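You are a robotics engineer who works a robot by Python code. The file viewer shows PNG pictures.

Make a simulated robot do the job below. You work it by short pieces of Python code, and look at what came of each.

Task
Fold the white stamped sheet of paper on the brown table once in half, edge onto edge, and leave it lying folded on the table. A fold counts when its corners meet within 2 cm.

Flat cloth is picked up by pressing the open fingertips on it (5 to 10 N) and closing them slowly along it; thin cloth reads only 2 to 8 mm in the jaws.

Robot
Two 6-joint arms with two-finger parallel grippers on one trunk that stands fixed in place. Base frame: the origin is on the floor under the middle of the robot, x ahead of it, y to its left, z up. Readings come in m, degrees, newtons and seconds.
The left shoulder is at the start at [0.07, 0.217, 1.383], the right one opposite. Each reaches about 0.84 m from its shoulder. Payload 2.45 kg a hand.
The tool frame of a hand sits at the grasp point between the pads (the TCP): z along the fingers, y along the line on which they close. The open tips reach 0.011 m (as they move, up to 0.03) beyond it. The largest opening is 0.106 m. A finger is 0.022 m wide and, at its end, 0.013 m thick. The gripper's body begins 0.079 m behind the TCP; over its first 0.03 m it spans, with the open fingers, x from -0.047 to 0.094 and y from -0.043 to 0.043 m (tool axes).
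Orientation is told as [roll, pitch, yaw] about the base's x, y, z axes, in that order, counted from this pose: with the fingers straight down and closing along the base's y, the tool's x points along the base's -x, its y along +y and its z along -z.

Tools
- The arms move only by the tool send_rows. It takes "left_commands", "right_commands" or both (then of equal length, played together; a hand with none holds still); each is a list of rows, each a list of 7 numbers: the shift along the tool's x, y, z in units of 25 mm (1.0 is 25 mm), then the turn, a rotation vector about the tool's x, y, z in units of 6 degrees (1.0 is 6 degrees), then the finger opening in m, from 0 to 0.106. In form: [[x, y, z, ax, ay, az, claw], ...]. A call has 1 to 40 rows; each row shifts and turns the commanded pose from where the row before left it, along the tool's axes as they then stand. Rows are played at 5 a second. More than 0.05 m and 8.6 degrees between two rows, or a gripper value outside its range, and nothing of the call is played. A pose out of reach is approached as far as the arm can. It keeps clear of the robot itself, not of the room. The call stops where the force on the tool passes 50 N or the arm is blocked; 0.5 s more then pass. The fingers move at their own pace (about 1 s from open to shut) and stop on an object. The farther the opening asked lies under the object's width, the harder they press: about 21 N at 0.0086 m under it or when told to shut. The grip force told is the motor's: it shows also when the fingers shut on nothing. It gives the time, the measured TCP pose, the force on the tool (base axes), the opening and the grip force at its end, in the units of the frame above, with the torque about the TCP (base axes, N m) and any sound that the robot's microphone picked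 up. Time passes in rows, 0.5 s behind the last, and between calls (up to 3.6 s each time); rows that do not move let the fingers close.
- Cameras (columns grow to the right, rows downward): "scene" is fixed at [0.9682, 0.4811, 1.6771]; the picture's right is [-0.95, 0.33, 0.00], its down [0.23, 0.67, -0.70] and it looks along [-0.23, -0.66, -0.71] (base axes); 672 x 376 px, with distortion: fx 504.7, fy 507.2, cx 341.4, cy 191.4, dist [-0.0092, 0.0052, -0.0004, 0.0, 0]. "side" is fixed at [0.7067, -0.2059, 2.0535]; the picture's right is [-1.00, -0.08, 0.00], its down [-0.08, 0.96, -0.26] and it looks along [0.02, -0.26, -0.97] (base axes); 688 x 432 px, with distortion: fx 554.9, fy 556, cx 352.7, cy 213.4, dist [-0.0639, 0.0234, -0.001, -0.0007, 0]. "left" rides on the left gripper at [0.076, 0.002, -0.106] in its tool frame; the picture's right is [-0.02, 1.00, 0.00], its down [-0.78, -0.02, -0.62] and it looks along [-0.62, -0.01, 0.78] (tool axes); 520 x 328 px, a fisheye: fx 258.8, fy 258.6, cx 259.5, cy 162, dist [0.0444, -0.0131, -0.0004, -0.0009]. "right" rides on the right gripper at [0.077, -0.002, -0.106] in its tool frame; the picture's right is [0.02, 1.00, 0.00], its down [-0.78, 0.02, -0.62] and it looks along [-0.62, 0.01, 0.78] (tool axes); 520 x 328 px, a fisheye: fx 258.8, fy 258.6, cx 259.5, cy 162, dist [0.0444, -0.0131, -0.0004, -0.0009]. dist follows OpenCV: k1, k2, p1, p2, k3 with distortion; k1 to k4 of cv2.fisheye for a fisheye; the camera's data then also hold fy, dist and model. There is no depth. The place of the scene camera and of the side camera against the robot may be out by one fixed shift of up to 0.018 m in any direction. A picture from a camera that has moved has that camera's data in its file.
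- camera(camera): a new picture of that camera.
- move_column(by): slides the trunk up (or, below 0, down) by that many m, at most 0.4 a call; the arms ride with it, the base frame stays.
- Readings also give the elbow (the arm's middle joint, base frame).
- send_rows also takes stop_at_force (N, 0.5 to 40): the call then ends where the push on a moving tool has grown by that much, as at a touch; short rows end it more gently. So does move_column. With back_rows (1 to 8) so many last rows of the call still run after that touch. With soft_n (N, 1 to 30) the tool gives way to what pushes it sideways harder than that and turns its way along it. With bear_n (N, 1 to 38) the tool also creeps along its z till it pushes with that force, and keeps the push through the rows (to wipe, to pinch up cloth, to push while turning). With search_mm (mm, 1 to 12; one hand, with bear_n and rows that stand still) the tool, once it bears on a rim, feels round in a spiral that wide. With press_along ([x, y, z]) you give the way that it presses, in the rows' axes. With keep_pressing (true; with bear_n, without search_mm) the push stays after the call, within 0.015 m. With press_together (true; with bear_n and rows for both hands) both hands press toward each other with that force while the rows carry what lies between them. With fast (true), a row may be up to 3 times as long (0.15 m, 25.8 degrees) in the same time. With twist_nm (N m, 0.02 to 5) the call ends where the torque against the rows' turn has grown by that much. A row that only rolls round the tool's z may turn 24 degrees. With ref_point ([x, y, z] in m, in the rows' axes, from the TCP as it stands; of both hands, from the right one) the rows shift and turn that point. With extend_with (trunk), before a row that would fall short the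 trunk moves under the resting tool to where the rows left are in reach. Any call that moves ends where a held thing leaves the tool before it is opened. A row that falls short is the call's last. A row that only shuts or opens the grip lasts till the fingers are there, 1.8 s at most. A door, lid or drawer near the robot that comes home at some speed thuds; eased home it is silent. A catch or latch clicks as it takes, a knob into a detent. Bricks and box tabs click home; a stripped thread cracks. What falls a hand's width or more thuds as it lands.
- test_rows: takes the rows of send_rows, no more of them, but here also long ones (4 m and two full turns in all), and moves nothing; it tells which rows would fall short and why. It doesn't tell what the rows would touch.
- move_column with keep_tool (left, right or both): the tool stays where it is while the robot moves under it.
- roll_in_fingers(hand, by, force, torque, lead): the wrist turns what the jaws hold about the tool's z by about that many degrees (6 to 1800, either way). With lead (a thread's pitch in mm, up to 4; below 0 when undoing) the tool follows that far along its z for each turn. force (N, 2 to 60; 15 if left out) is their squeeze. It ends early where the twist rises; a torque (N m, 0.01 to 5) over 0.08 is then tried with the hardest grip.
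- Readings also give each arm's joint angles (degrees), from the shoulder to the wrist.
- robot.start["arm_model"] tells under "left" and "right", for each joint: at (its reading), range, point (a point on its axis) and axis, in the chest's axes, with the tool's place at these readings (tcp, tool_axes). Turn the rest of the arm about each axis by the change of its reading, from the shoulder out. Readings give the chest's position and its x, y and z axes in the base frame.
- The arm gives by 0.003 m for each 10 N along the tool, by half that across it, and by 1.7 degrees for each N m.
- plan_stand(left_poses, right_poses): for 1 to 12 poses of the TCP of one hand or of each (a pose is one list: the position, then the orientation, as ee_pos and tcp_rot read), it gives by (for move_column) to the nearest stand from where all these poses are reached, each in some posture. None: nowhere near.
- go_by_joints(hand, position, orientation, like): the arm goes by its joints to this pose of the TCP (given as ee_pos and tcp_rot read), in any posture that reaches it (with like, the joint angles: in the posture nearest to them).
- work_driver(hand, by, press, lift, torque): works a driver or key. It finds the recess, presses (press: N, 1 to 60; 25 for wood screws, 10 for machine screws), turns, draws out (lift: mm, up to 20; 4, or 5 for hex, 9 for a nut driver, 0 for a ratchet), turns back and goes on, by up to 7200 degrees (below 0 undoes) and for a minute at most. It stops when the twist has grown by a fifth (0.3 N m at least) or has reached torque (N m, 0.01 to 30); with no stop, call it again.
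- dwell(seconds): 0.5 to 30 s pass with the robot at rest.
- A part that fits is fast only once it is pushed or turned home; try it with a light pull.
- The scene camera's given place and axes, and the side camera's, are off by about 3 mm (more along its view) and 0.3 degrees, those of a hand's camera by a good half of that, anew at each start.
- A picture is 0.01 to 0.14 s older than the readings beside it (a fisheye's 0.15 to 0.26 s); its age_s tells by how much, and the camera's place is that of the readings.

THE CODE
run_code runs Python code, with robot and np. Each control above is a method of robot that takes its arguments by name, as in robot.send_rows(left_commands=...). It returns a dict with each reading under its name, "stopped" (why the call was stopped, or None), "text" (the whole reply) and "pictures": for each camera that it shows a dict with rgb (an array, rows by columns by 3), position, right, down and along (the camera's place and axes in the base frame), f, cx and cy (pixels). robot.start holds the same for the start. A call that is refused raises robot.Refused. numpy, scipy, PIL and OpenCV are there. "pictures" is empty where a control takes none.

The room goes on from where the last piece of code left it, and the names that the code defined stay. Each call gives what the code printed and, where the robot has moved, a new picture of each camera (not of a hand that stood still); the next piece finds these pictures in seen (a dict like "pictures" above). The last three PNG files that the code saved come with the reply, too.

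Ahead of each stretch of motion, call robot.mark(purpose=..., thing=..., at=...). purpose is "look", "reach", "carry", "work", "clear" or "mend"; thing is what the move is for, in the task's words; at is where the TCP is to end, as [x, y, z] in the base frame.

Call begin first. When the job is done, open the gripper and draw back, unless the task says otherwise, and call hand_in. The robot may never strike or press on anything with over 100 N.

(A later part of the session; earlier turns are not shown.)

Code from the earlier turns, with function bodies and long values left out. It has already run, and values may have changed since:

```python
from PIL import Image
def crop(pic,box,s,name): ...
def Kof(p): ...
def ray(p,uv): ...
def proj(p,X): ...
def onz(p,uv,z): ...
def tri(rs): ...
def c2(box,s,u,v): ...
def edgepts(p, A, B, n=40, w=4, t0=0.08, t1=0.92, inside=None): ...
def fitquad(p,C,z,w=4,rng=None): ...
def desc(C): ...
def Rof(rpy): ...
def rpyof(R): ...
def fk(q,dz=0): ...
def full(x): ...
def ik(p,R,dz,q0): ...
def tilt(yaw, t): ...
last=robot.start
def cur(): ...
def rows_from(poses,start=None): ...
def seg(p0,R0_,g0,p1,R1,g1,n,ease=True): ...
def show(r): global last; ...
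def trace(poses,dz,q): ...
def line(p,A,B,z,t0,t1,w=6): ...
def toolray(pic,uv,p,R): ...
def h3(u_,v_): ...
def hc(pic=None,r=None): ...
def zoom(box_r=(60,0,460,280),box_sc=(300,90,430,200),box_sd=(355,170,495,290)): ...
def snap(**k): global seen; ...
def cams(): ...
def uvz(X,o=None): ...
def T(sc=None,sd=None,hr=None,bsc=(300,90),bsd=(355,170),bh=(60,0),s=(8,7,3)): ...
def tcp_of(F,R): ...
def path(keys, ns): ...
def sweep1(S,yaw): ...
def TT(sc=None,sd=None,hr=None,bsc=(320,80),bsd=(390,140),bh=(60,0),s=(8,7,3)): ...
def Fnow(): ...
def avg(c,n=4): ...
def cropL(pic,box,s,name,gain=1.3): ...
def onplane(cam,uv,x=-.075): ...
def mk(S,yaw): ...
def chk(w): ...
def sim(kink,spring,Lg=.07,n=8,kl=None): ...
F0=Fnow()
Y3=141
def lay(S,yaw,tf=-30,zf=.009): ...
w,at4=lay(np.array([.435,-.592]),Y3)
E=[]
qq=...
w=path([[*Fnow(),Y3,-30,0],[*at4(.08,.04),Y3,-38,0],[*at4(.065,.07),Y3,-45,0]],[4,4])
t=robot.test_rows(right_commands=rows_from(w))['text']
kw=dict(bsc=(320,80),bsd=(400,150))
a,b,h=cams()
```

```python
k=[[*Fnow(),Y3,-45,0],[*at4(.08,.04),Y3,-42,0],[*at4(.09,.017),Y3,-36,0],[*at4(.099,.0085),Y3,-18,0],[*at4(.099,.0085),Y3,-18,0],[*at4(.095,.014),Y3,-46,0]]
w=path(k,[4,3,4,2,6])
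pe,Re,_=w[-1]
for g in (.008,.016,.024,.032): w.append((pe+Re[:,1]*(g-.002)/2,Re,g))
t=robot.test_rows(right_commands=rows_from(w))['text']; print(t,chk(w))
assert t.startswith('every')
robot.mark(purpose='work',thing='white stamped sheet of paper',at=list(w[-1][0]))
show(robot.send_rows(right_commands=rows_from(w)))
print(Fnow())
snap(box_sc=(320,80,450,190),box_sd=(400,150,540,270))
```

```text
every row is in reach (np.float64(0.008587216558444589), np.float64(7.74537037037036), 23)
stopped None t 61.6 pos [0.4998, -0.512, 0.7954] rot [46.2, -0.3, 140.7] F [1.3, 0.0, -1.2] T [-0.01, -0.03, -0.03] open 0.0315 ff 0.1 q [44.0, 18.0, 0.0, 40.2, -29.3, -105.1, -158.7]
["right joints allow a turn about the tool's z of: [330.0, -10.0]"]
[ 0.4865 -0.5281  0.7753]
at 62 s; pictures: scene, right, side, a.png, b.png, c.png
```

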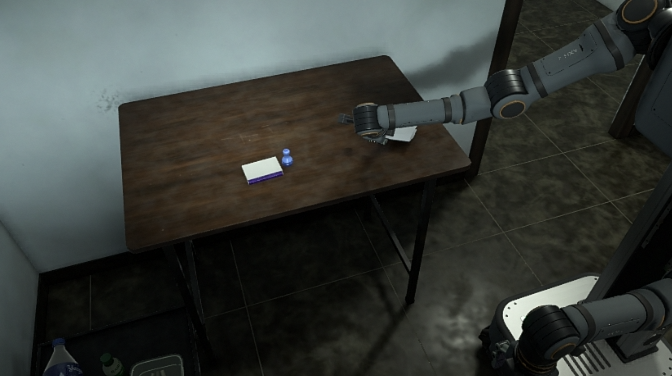

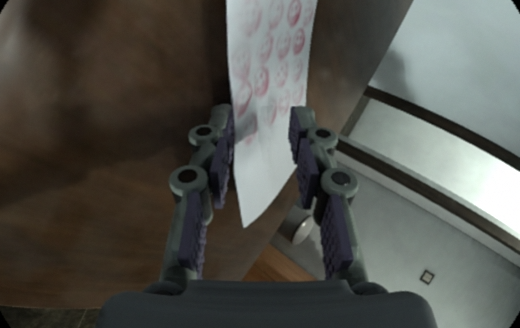

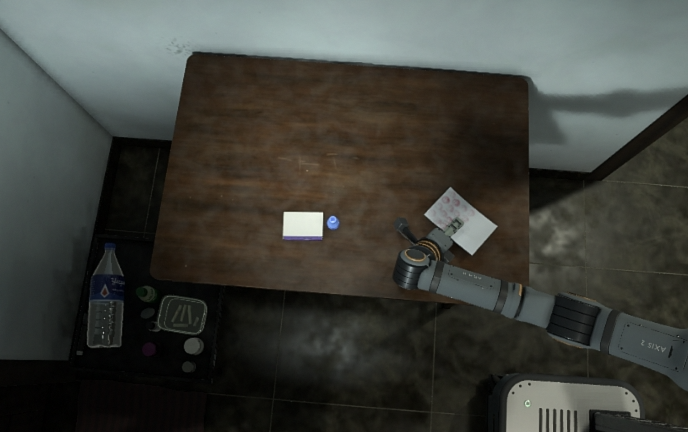

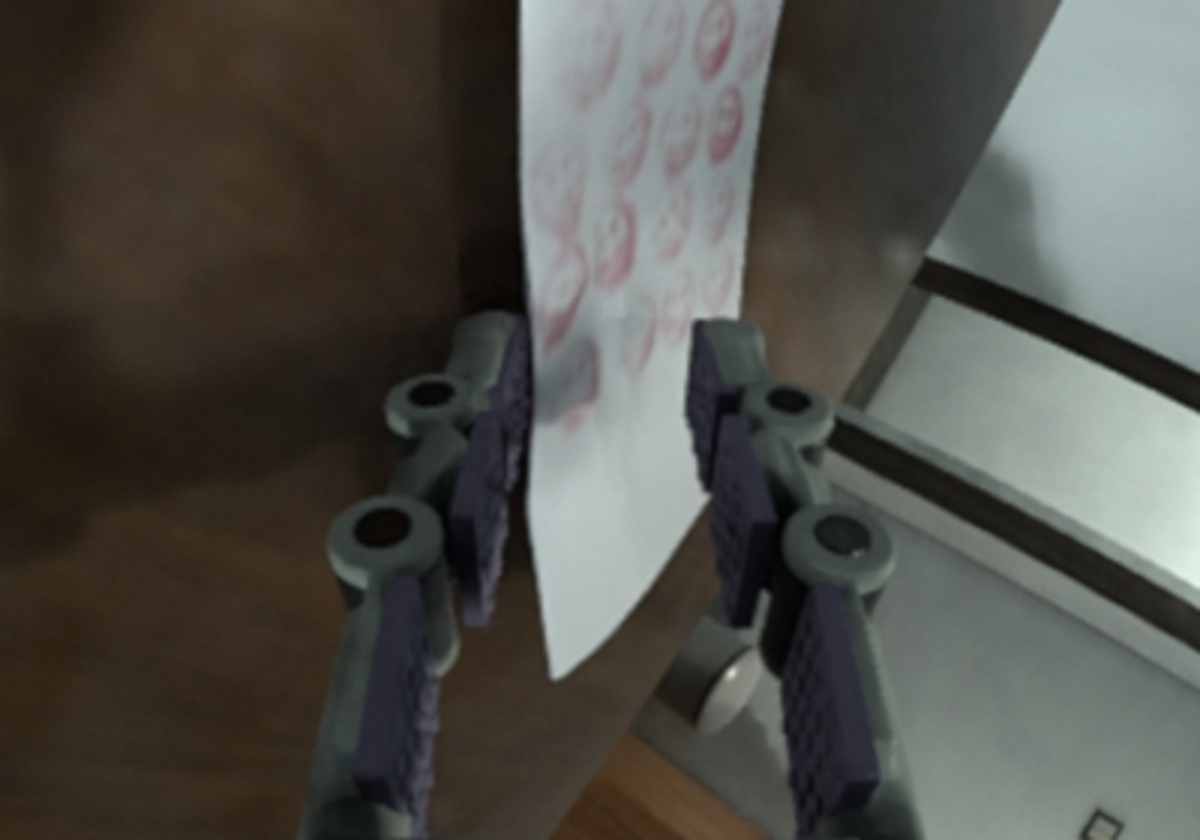

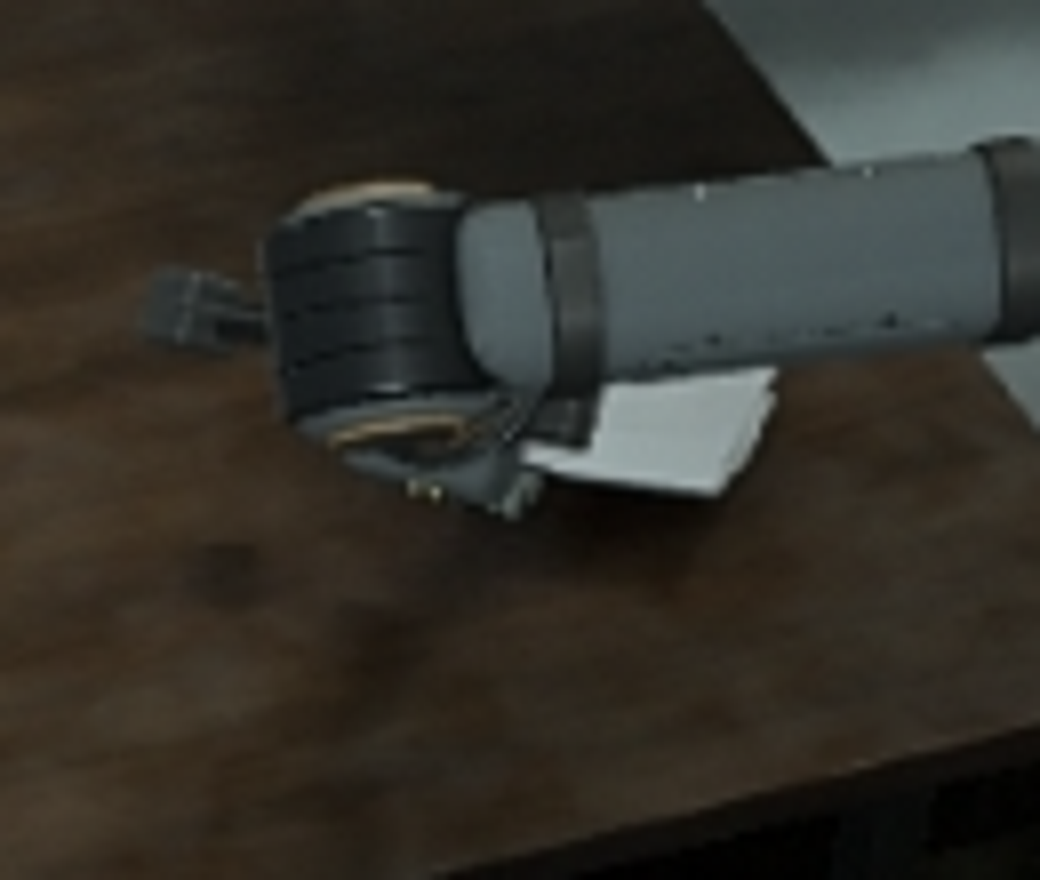

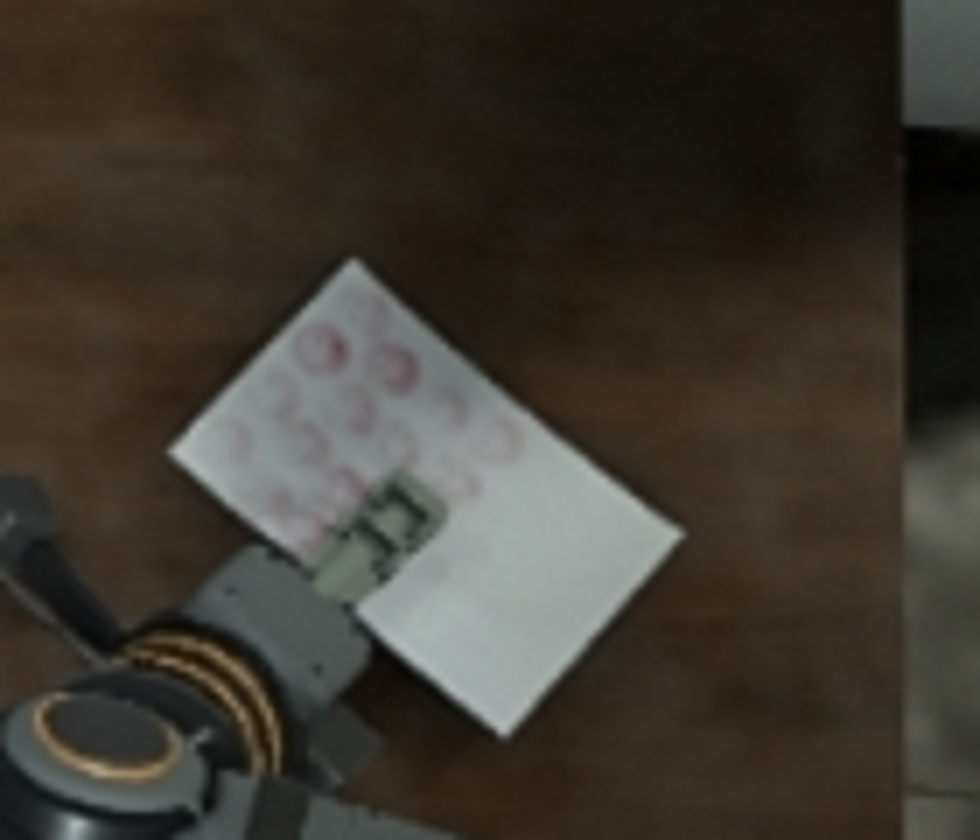

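```python
Fb=Fnow(); at5=mk(Fb[:2],Y3); zb=Fb[2]-.75
k=[[*Fb,140.7,-46,.032],[*at5(.016,zb+.003),Y3,-45,.032],[*at5(.034,zb+.012),Y3,-40,.032],[*at5(.05,.065),Y3-2,-18,.032],[*at5(.05,.095),Y3-3,0,.032]]
w=path(k,[3,3,4,4])
t=robot.test_rows(right_commands=rows_from(w))['text']; print(t,chk(w))
assert t.startswith('every')
robot.mark(purpose='clear',thing='white stamped sheet of paper',at=list(w[-1][0]))
show(robot.send_rows(right_commands=rows_from(w)))
print(Fnow())
snap(box_r=(160,0,520,250),box_sc=(320,80,450,190),box_sd=(400,150,540,270))
```

```text
every row is in reach (np.float64(0.009326433575700548), np.float64(6.507763151517402), 14)
stopped None t 65.2 pos [0.5185, -0.4886, 0.8743] rot [0.0, -0.2, 138.1] F [-0.5, -0.9, -0.2] T [0.03, 0.01, 0.0] open 0.0315 ff 0.0 q [31.7, 41.2, 0.0, 74.5, 36.7, -109.5, -148.9]
["right joints allow a turn about the tool's z of: [320.0, -20.0]"]
[ 0.5184 -0.4885  0.8453]
at 65 s; pictures: scene, right, side, a.png, b.png, c.png
```

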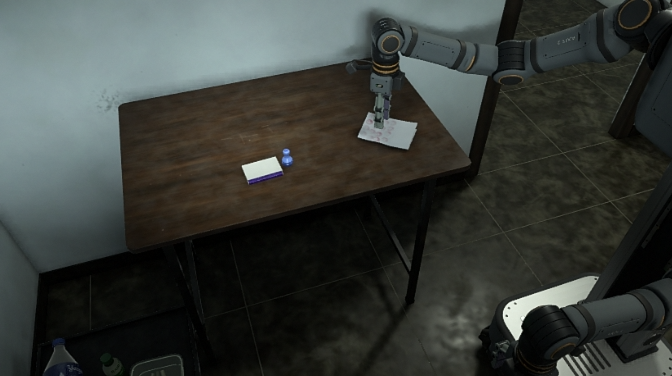

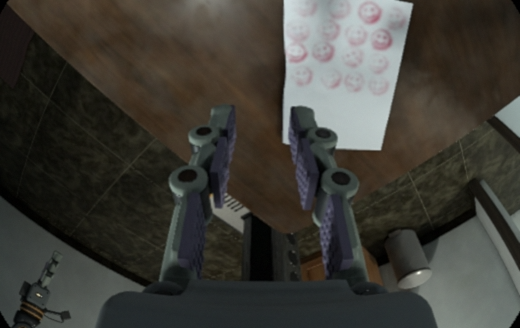

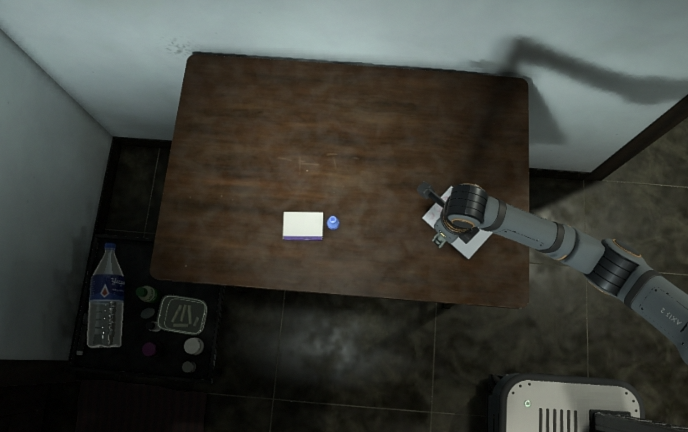

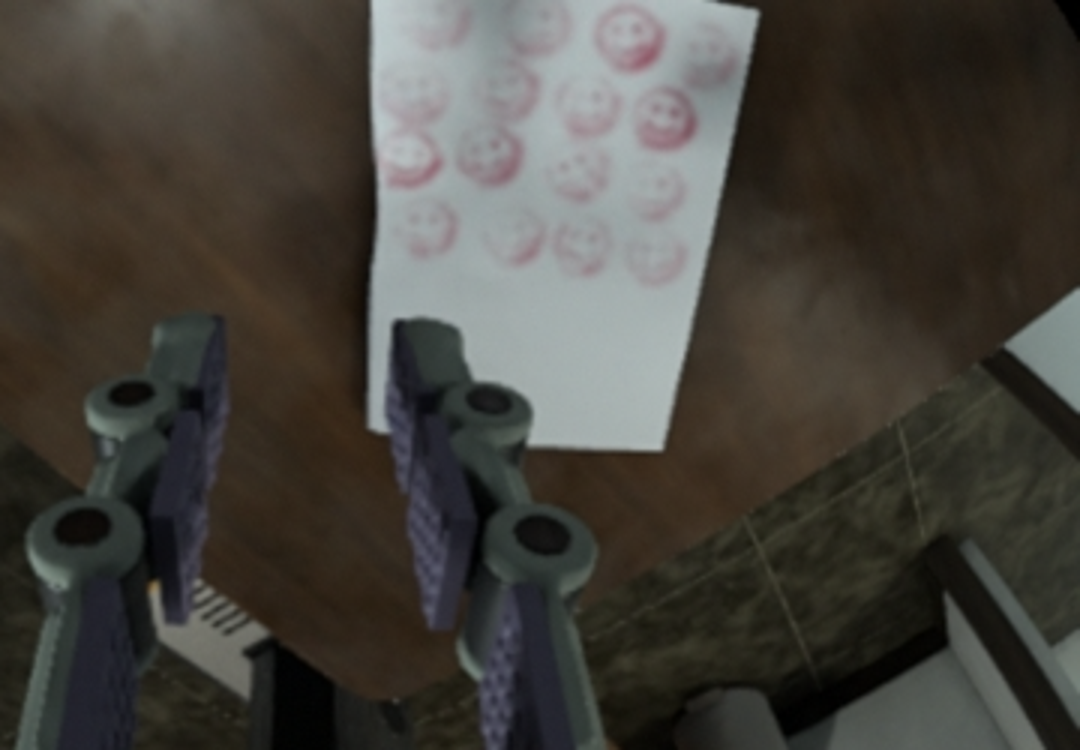

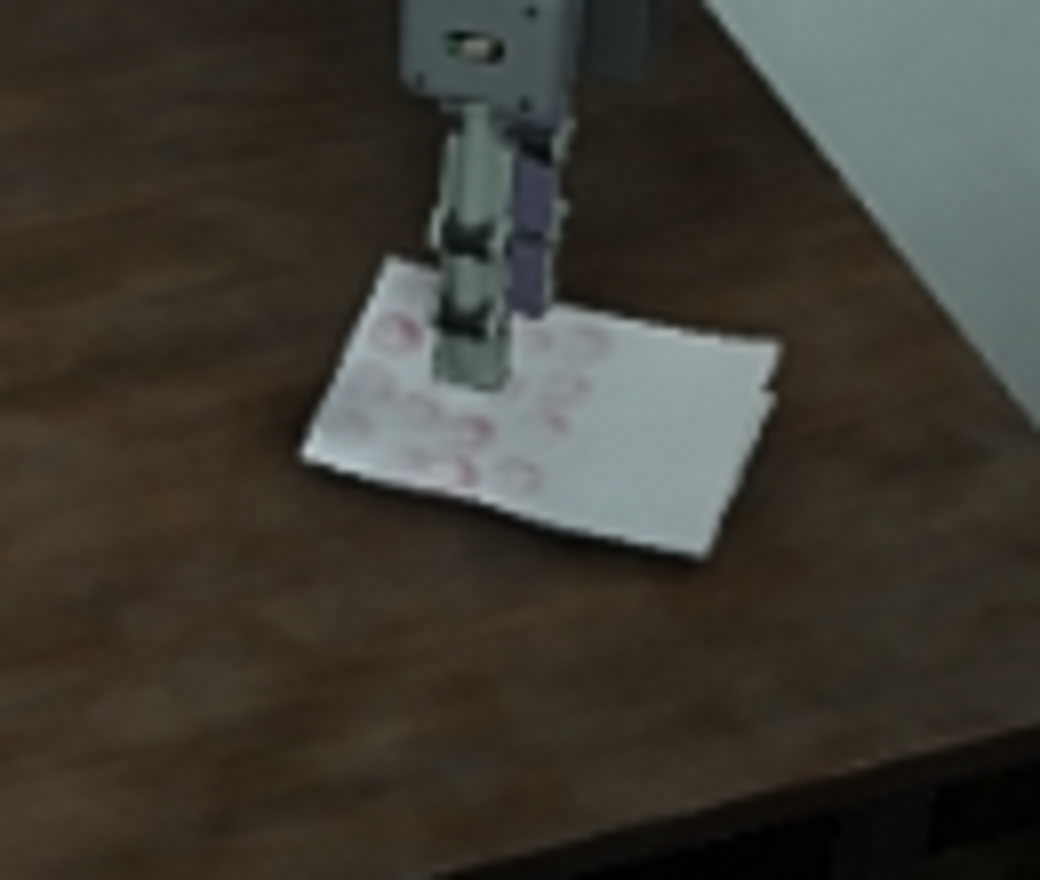

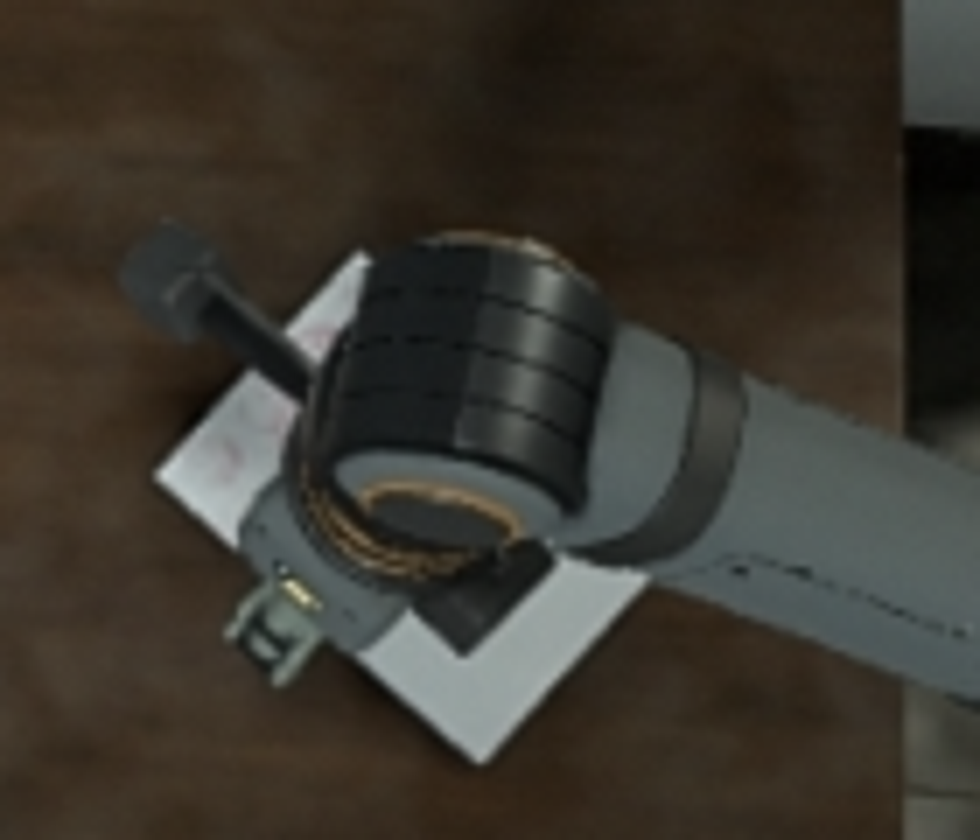

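```python
def W(sc=None,sd=None,hr=None,bsc=(320,80),bsd=(400,150),bh=(160,0),s=(8,7,3)):
    a,b,h=cams(); rs=[]
    if sc: rs.append(ray(a,c2(bsc,s[0],*sc)))
    if sd: rs.append(ray(b,c2(bsd,s[1],*sd)))
    if hr: rs.append(ray(h,c2(bh,s[2],*hr)))
    X,e=tri(rs); print(X.round(4),(np.array(e)*1000).round(1)); return X
print('top inner');Ti=W((783,343),None,(664,452))
print('top outer');To=W((388,256),(359,250),(758,10))
print('fold inner');Fi=W((706,560),(481,767),(369,430))
print('fold outer');Fo=W((300,458),(153,476))
a,b,h=cams(); Li=onz(a,c2((320,80),8,778,392),.7495); print('low inner',Li,np.linalg.norm(Li-Ti))
A=avg('scene'); cropL(A,(350,105,425,158),15,'a.png',1.3)
```

```text
top inner
[ 0.3838 -0.5358  0.7749] [0.2 0.2]
top outer
[ 0.4991 -0.6283  0.7759] [0.3 0.6 0.8]
fold inner
[ 0.4482 -0.4555  0.7578] [0.7 1.  0.7]
fold outer
[ 0.5635 -0.5471  0.7616] [0.4 0.4]
low inner [ 0.3809 -0.5396  0.7495] 0.025829088473609037
at 65 s; pictures: a.png
```

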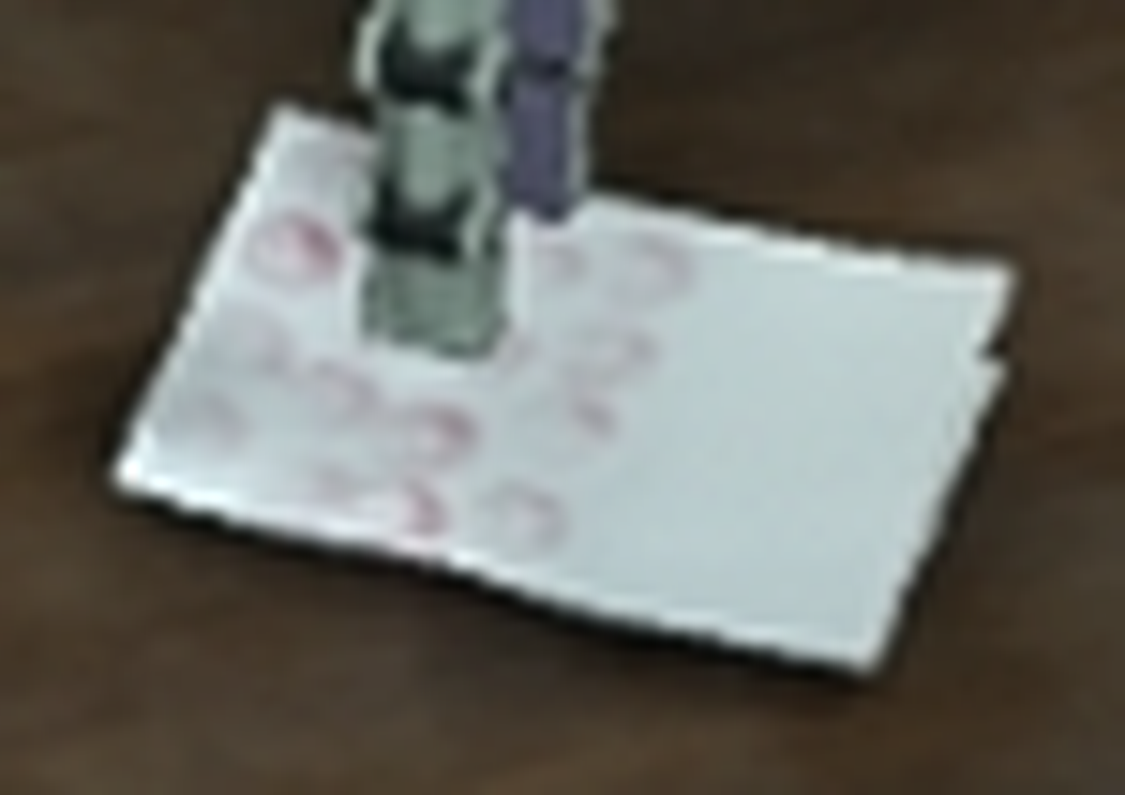

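```python
def foldframe(Fi,Fo):
    e=(Fo-Fi)[:2]; e/=np.linalg.norm(e); n=np.array([e[1],-e[0]]); return (Fi+Fo)[:2]/2,e,n
M,e_,n_=foldframe(Fi,Fo); print(M,e_,n_)
YF=180+np.degrees(np.arctan2(e_[1],e_[0])); print(YF)
YP=140
def press(force=18,up=.018,hold=2):
    rows=[[0,0,.003/.025,0,0,0,0]]*7+[[0,0,0,0,0,0,0]]*hold+[[0,0,-up/2/.025,0,0,0,0]]*2
    show(robot.send_rows(right_commands=rows,stop_at_force=force,back_rows=hold+2))
P1=M+e_*.056+n_*.011
w=path([[*Fnow(),138.1,0,.032],[*(.3*Fnow()[:2]+.7*P1),.805,YP,0,.008],[*P1,.765,YP,0,0]],[4,4])
t=robot.test_rows(right_commands=rows_from(w))['text']; print(t,chk(w))
assert t.startswith('every')
robot.mark(purpose='work',thing='white stamped sheet of paper',at=[*P1,.78])
show(robot.send_rows(right_commands=rows_from(w)))
press(up=.026)
print(Fnow())
snap(box_r=(160,0,520,250),box_sc=(320,80,450,190),box_sd=(400,150,540,270))
```

```text
[ 0.5059 -0.5013] [ 0.7827 -0.6224] [-0.6224 -0.7827]
141.5083504022912
every row is in reach (np.float64(0.016596862242033397), np.float64(0.7257573623099692), 8)
stopped None t 67.3 pos [0.5432, -0.5439, 0.7935] rot [-0.4, 0.3, 139.9] F [0.4, 0.9, 0.7] T [0.0, -0.01, -0.03] open 0.0001 ff 17.5 q [42.0, 36.6, 0.0, 44.5, 26.5, -91.9, -165.1]
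["right joints allow a turn about the tool's z of: [330.0, 0.0]"]
stopped None t 70.8 pos [0.5425, -0.5435, 0.7971] rot [-0.3, 0.3, 139.9] F [0.6, 0.7, 0.7] T [-0.02, 0.01, 0.01] open 0.0001 ff 17.7 q [41.5, 36.9, 0.0, 46.0, 26.8, -92.9, -164.6]
["right joints allow a turn about the tool's z of: [330.0, 0.0]"]
[ 0.5427 -0.5435  0.7681]
at 71 s; pictures: scene, right, side, a.png, b.png, c.png
```

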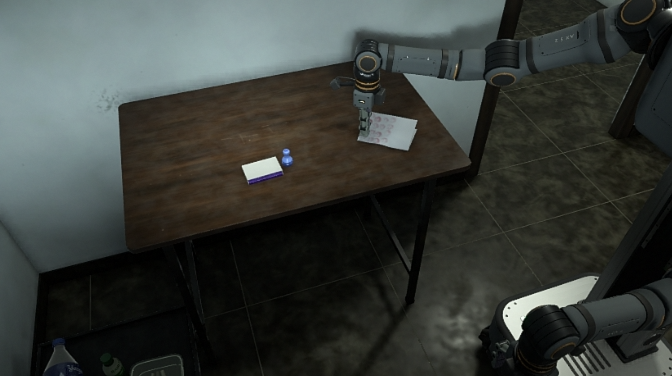

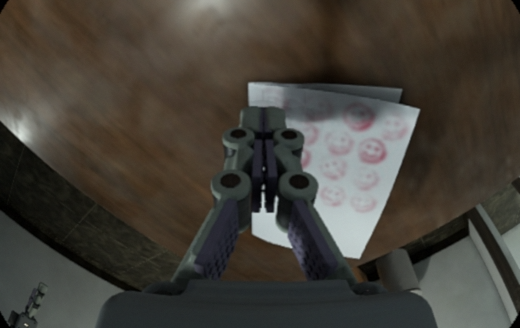

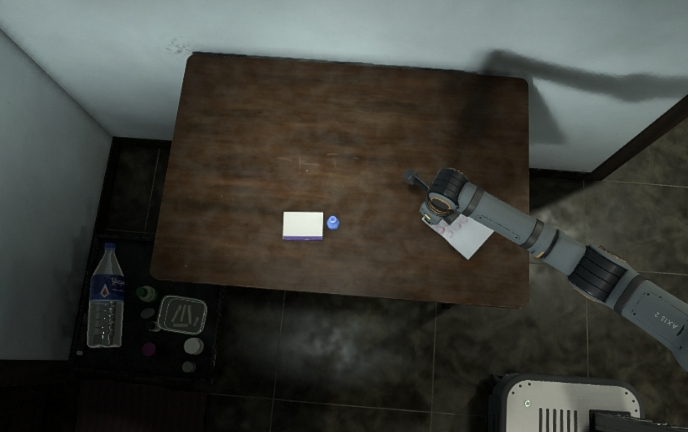

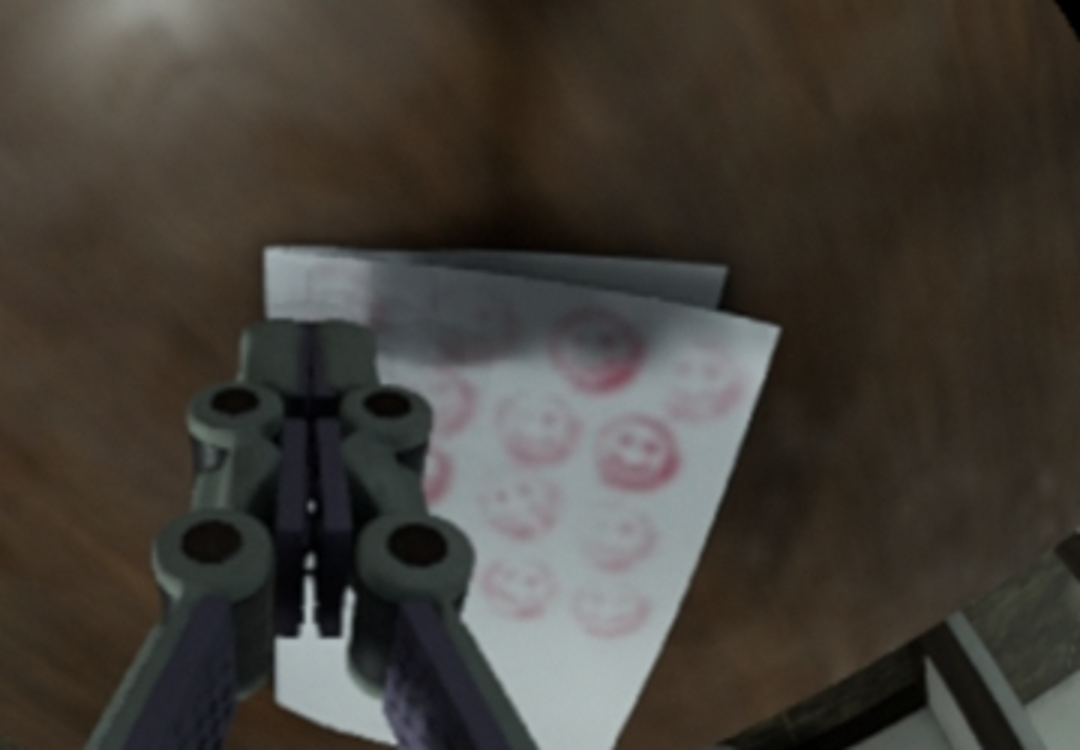

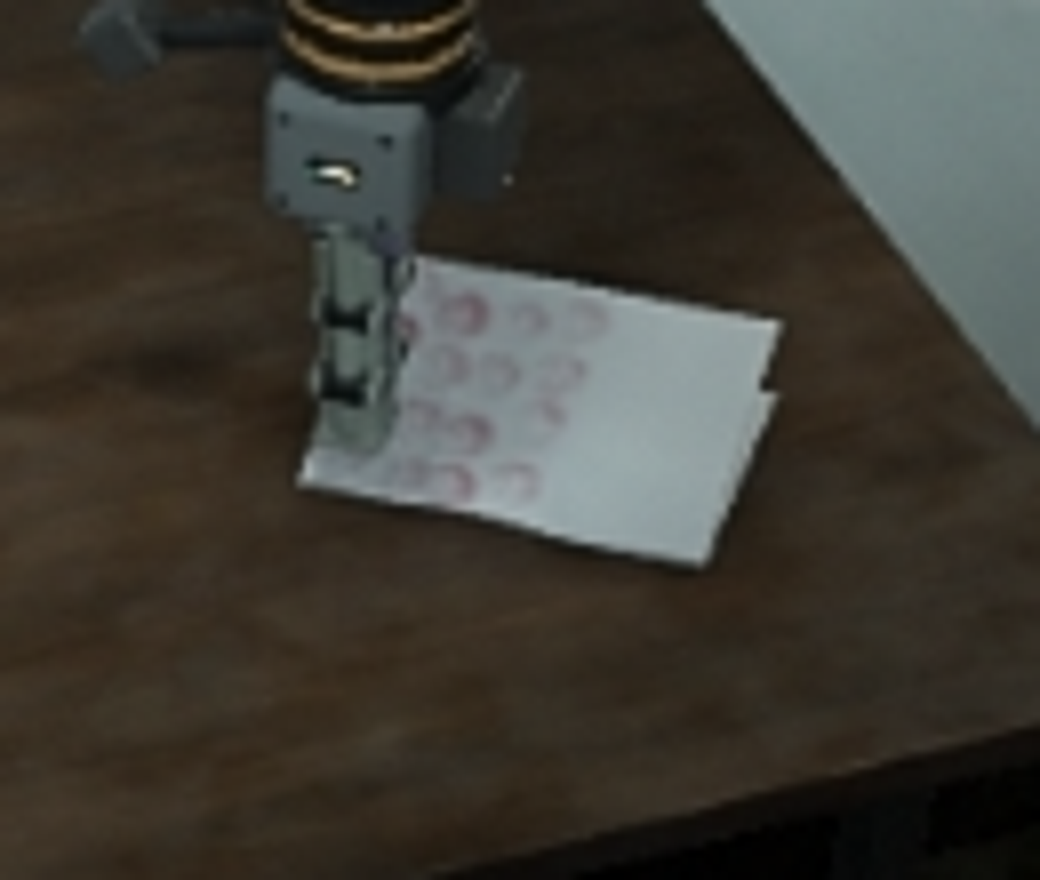

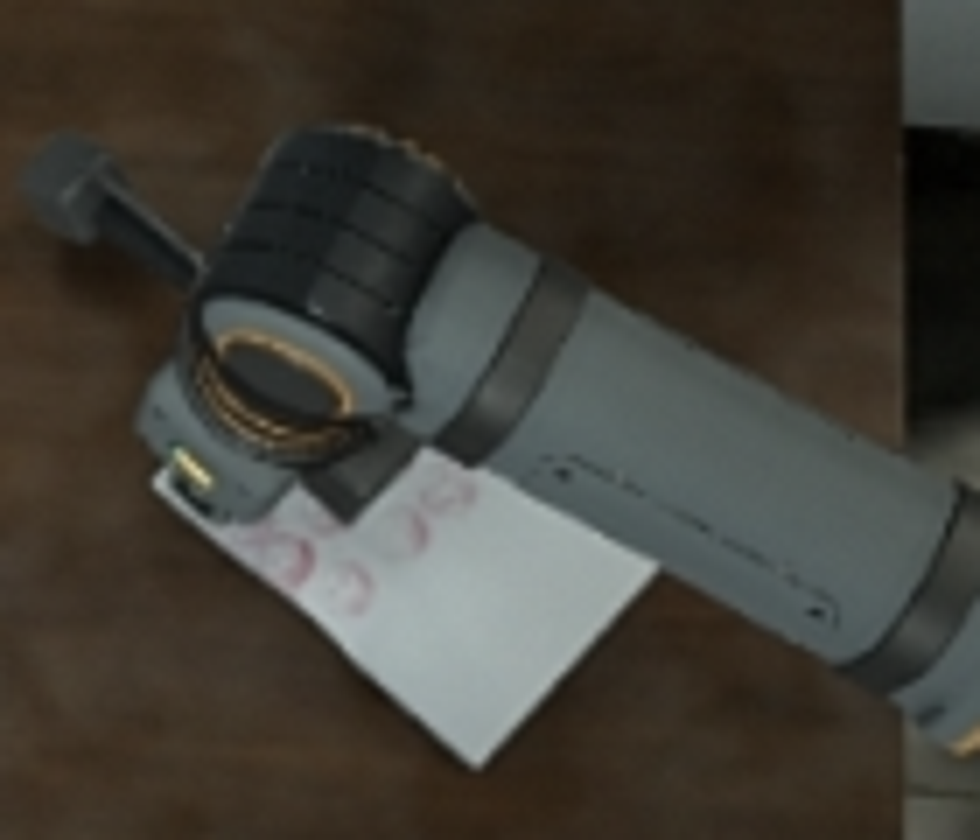

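```python
print(last['text'])
print('top inner');Ti=W((782,323),None,(160*0+600,750)) if False else None
a,b,h=cams()
kw=dict(bh=(160,0))
print('fold inner');Fi=W((705,570),(476,771),(274,700))
print('fold outer');Fo=W((298,486),(150,484),(264,248))
M,e_,n_=foldframe(Fi,Fo)
def prof(cam,uv,s):
    o,d=ray(cam,uv); t=(s-(o[:2]-M)@e_)/(d[:2]@e_); X=o+t*d; return np.array([(X[:2]-M)@n_,X[2]-.75]).round(4)*1000
for nm,q_ in dict(fold=(264,248),t1=(370,256),t2=(470,272),t3=(600,292),top=(780,327),l1=(370,250),l2=(470,250),l3=(600,257),low=(727,265)).items(): print(nm,prof(h,c2((160,0),3,*q_),.074))
for nm,q_ in dict(top=(782,323),low=(778,394),fold=(705,570)).items(): print('inner',nm,prof(a,c2((320,80),8,*q_),-.074))
A=avg('right'); cropL(A,(235,65,435,135),7,'a.png',1.5)
```

```text
clock: 70.8
left_ee_pos: [0.5316, 0.2158, 0.7426]
left_tcp_rot: [0.1, 0.1, 0.0]
left_force: [0.3, 0.4, -0.2]
left_torque: [0.0, -0.01, 0.01]
left_opening: 0.1062
left_finger_force: 0.2
left_joint angles: [21.8, -0.1, 0.0, 81.0, -0.1, -102.8, 0.0]
left_elbow: [0.2087, 0.216, 0.916]
right_ee_pos: [0.5425, -0.5435, 0.7971]
right_tcp_rot: [-0.3, 0.3, 139.9]
right_force: [0.6, 0.7, 0.7]
right_torque: [-0.02, 0.01, 0.01]
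right_opening: 0.0001
right_finger_force: 17.7
right_joint angles: [41.5, 36.9, 0.0, 46.0, 26.8, -92.9, -164.6]
right_elbow: [0.2514, -0.3943, 1.0255]
right joints allow a turn about the tool's z of: [330.0, 0.0]
trunk travel left (down, up): [-0.656, 0.284]
chest position: [0.0043, -0.0017, 1.1821]
chest axes: [[1.0, 0.0, -0.0033], [0.0, 1.0, 0.0011], [0.0033, -0.0011, 1.0]]
top inner
fold inner
[ 0.4495 -0.4544  0.7542] [0.8 1.3 1. ]
fold outer
[ 0.5638 -0.5469  0.7495] [0.3 0.7 0.5]
fold [-0.5  0.8]
t1 [21.2  5. ]
t2 [40.5 12.2]
t3 [65.5 19.1]
top [101.9  29.3]
l1 [21.5  1.6]
l2 [42.9 -0.3]
l3 [72.4 -0.6]
low [105.9  -2.9]
inner top [93.4 42.1]
inner low [105.2   1.9]
inner fold [1.6 2.5]
at 71 s; pictures: a.png
```

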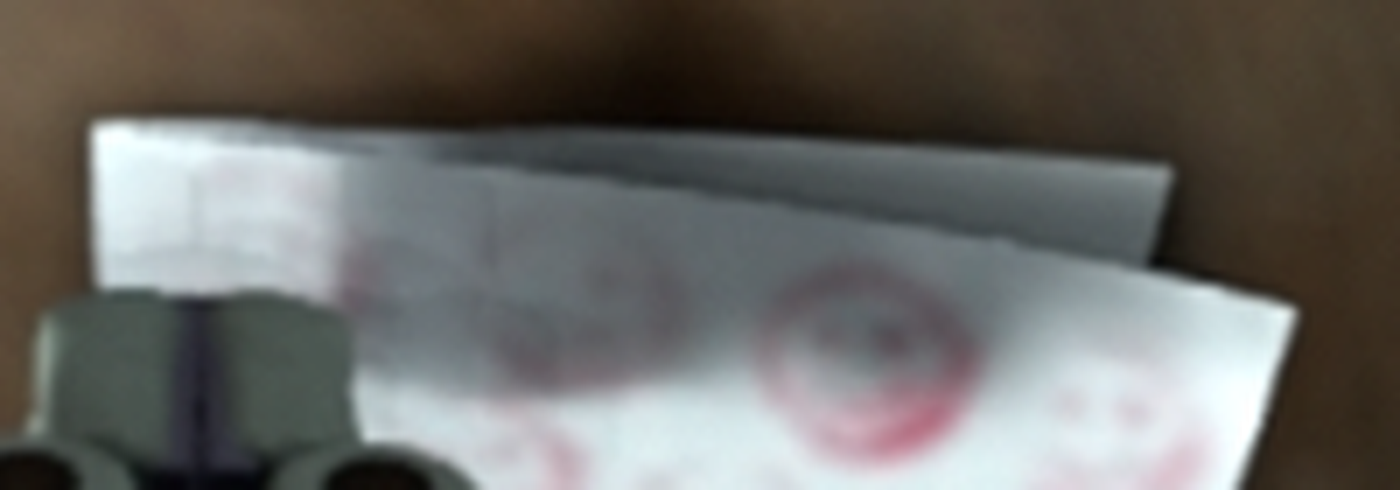

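```python
def dab(s,nn=.013,force=14,up=.02,yaw=None,hold=2):
    Pn=M+e_*s+n_*nn
    yaw=yaw or YP
    p,R=cur(); tgt=tcp_of([*Pn,.768],tilt(yaw,0))
    n=max(2,int(np.ceil(np.linalg.norm(tgt-p)/.015)))
    robot.mark(purpose='work',thing='white stamped sheet of paper',at=[*Pn,.78])
    go=rows_from(seg(p,R,0,tgt,tilt(yaw,0),0,n))
    r=robot.send_rows(right_commands=go); 
    rows=[[0,0,.003/.025,0,0,0,0]]*11+[[0,0,0,0,0,0,0]]*hold+[[0,0,-up/2/.025,0,0,0,0]]*2
    show(robot.send_rows(right_commands=rows,stop_at_force=force,back_rows=hold+2))
def gap(save=None):
    A=robot.camera(camera='scene')['pictures']['scene']; return A
ims=[]
for s in (.028,0.):
    dab(s); ims.append(robot.camera(camera='scene')['pictures']['scene']['rgb'][100:160,345:430])
Image.fromarray(np.hstack(ims)).resize((85*8*len(ims),60*8),Image.BICUBIC).save('d.png')
seen={c:robot.camera(camera=c)['pictures'][c] for c in ('right','scene','side')}
crop(seen['right'],(160,0,520,250),3,'a.png')
```

```text
stopped None t 75.8 pos [0.5205, -0.5294, 0.7969] rot [0.0, 0.2, 140.1] F [-0.9, 0.6, 0.6] T [-0.03, -0.01, 0.03] open 0.0001 ff 17.4 q [32.3, 39.3, 0.0, 58.5, 32.6, -96.3, -159.5]
["right joints allow a turn about the tool's z of: [330.0, -10.0]", 'a touch in row 11; it went on from row 12']
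stopped None t 80.7 pos [0.4984, -0.5099, 0.798] rot [0.2, -0.4, 140.0] F [-0.3, -1.0, 0.3] T [0.0, 0.01, 0.03] open 0.0001 ff 17.2 q [24.3, 41.8, 0.0, 69.2, 37.9, -98.5, -153.9]
["right joints allow a turn about the tool's z of: [320.0, -10.0]", 'a touch in row 10; it went on from row 12']
at 81 s; pictures: scene, right, side, d.png, a.png
```

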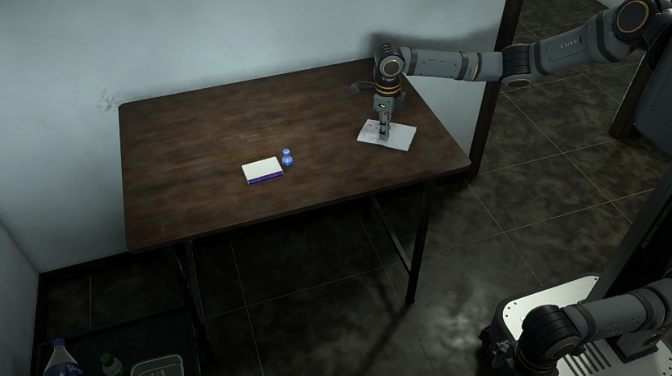

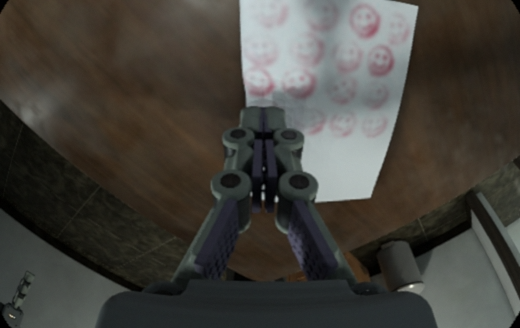

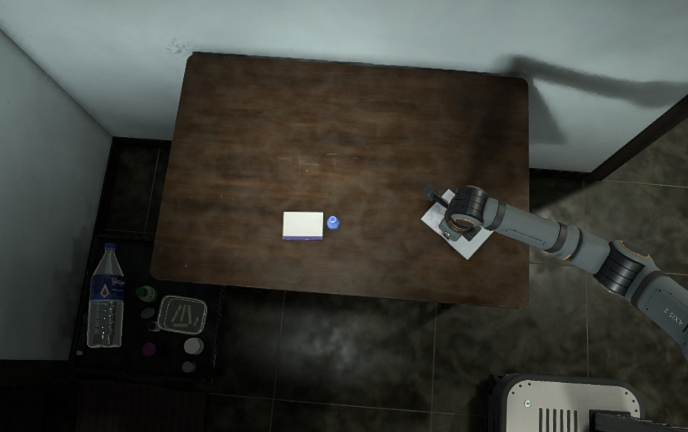

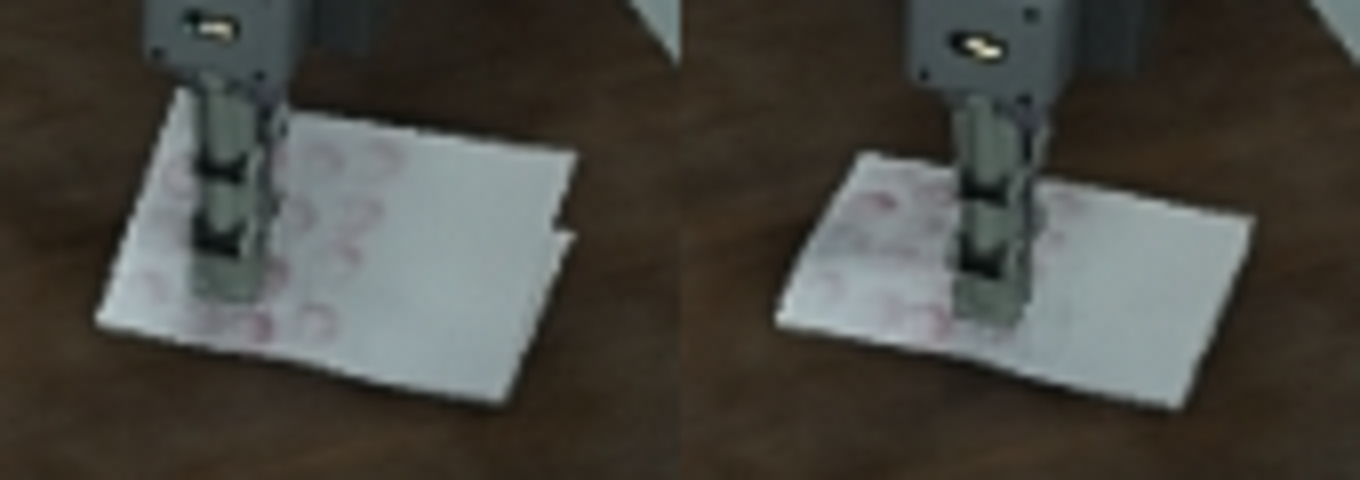

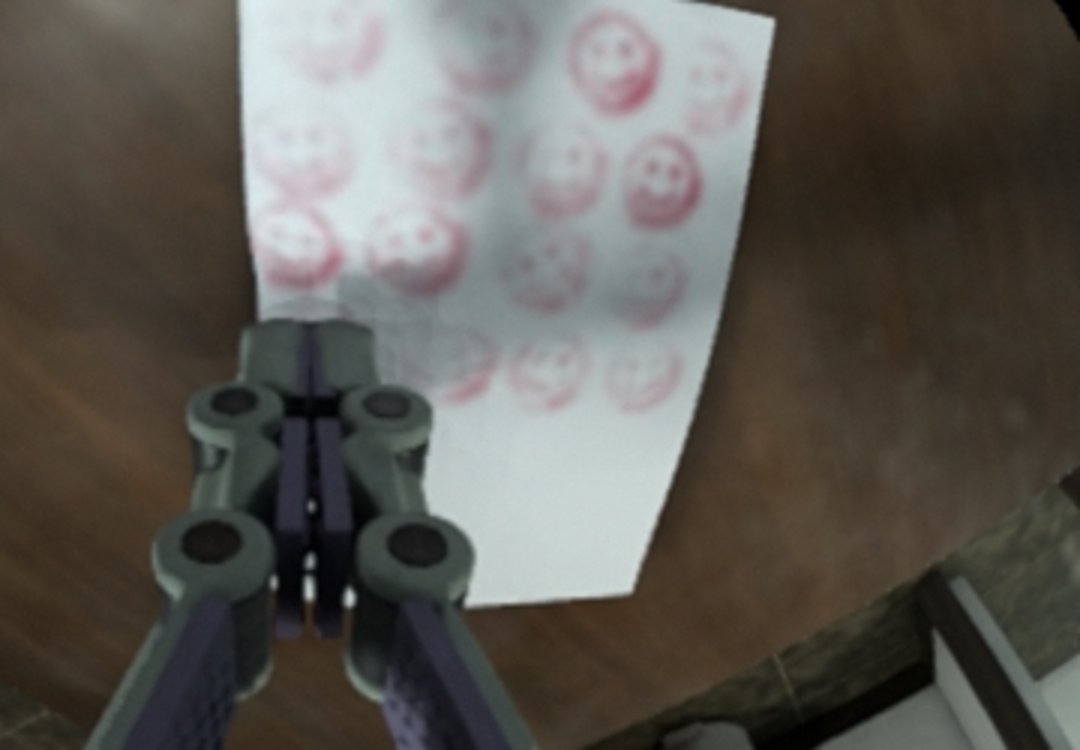

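```python
seen={c:avg(c,3) for c in ('right','scene','side')}
cropL(seen['scene'],(350,105,425,158),15,'b.png',1.3)
cropL(seen['side'],(410,180,505,270),11,'c.png',1.3)
cropL(seen['right'],(220,0,440,220),5,'a.png',1.1)
```

```text
at 81 s; pictures: b.png, c.png, a.png
```

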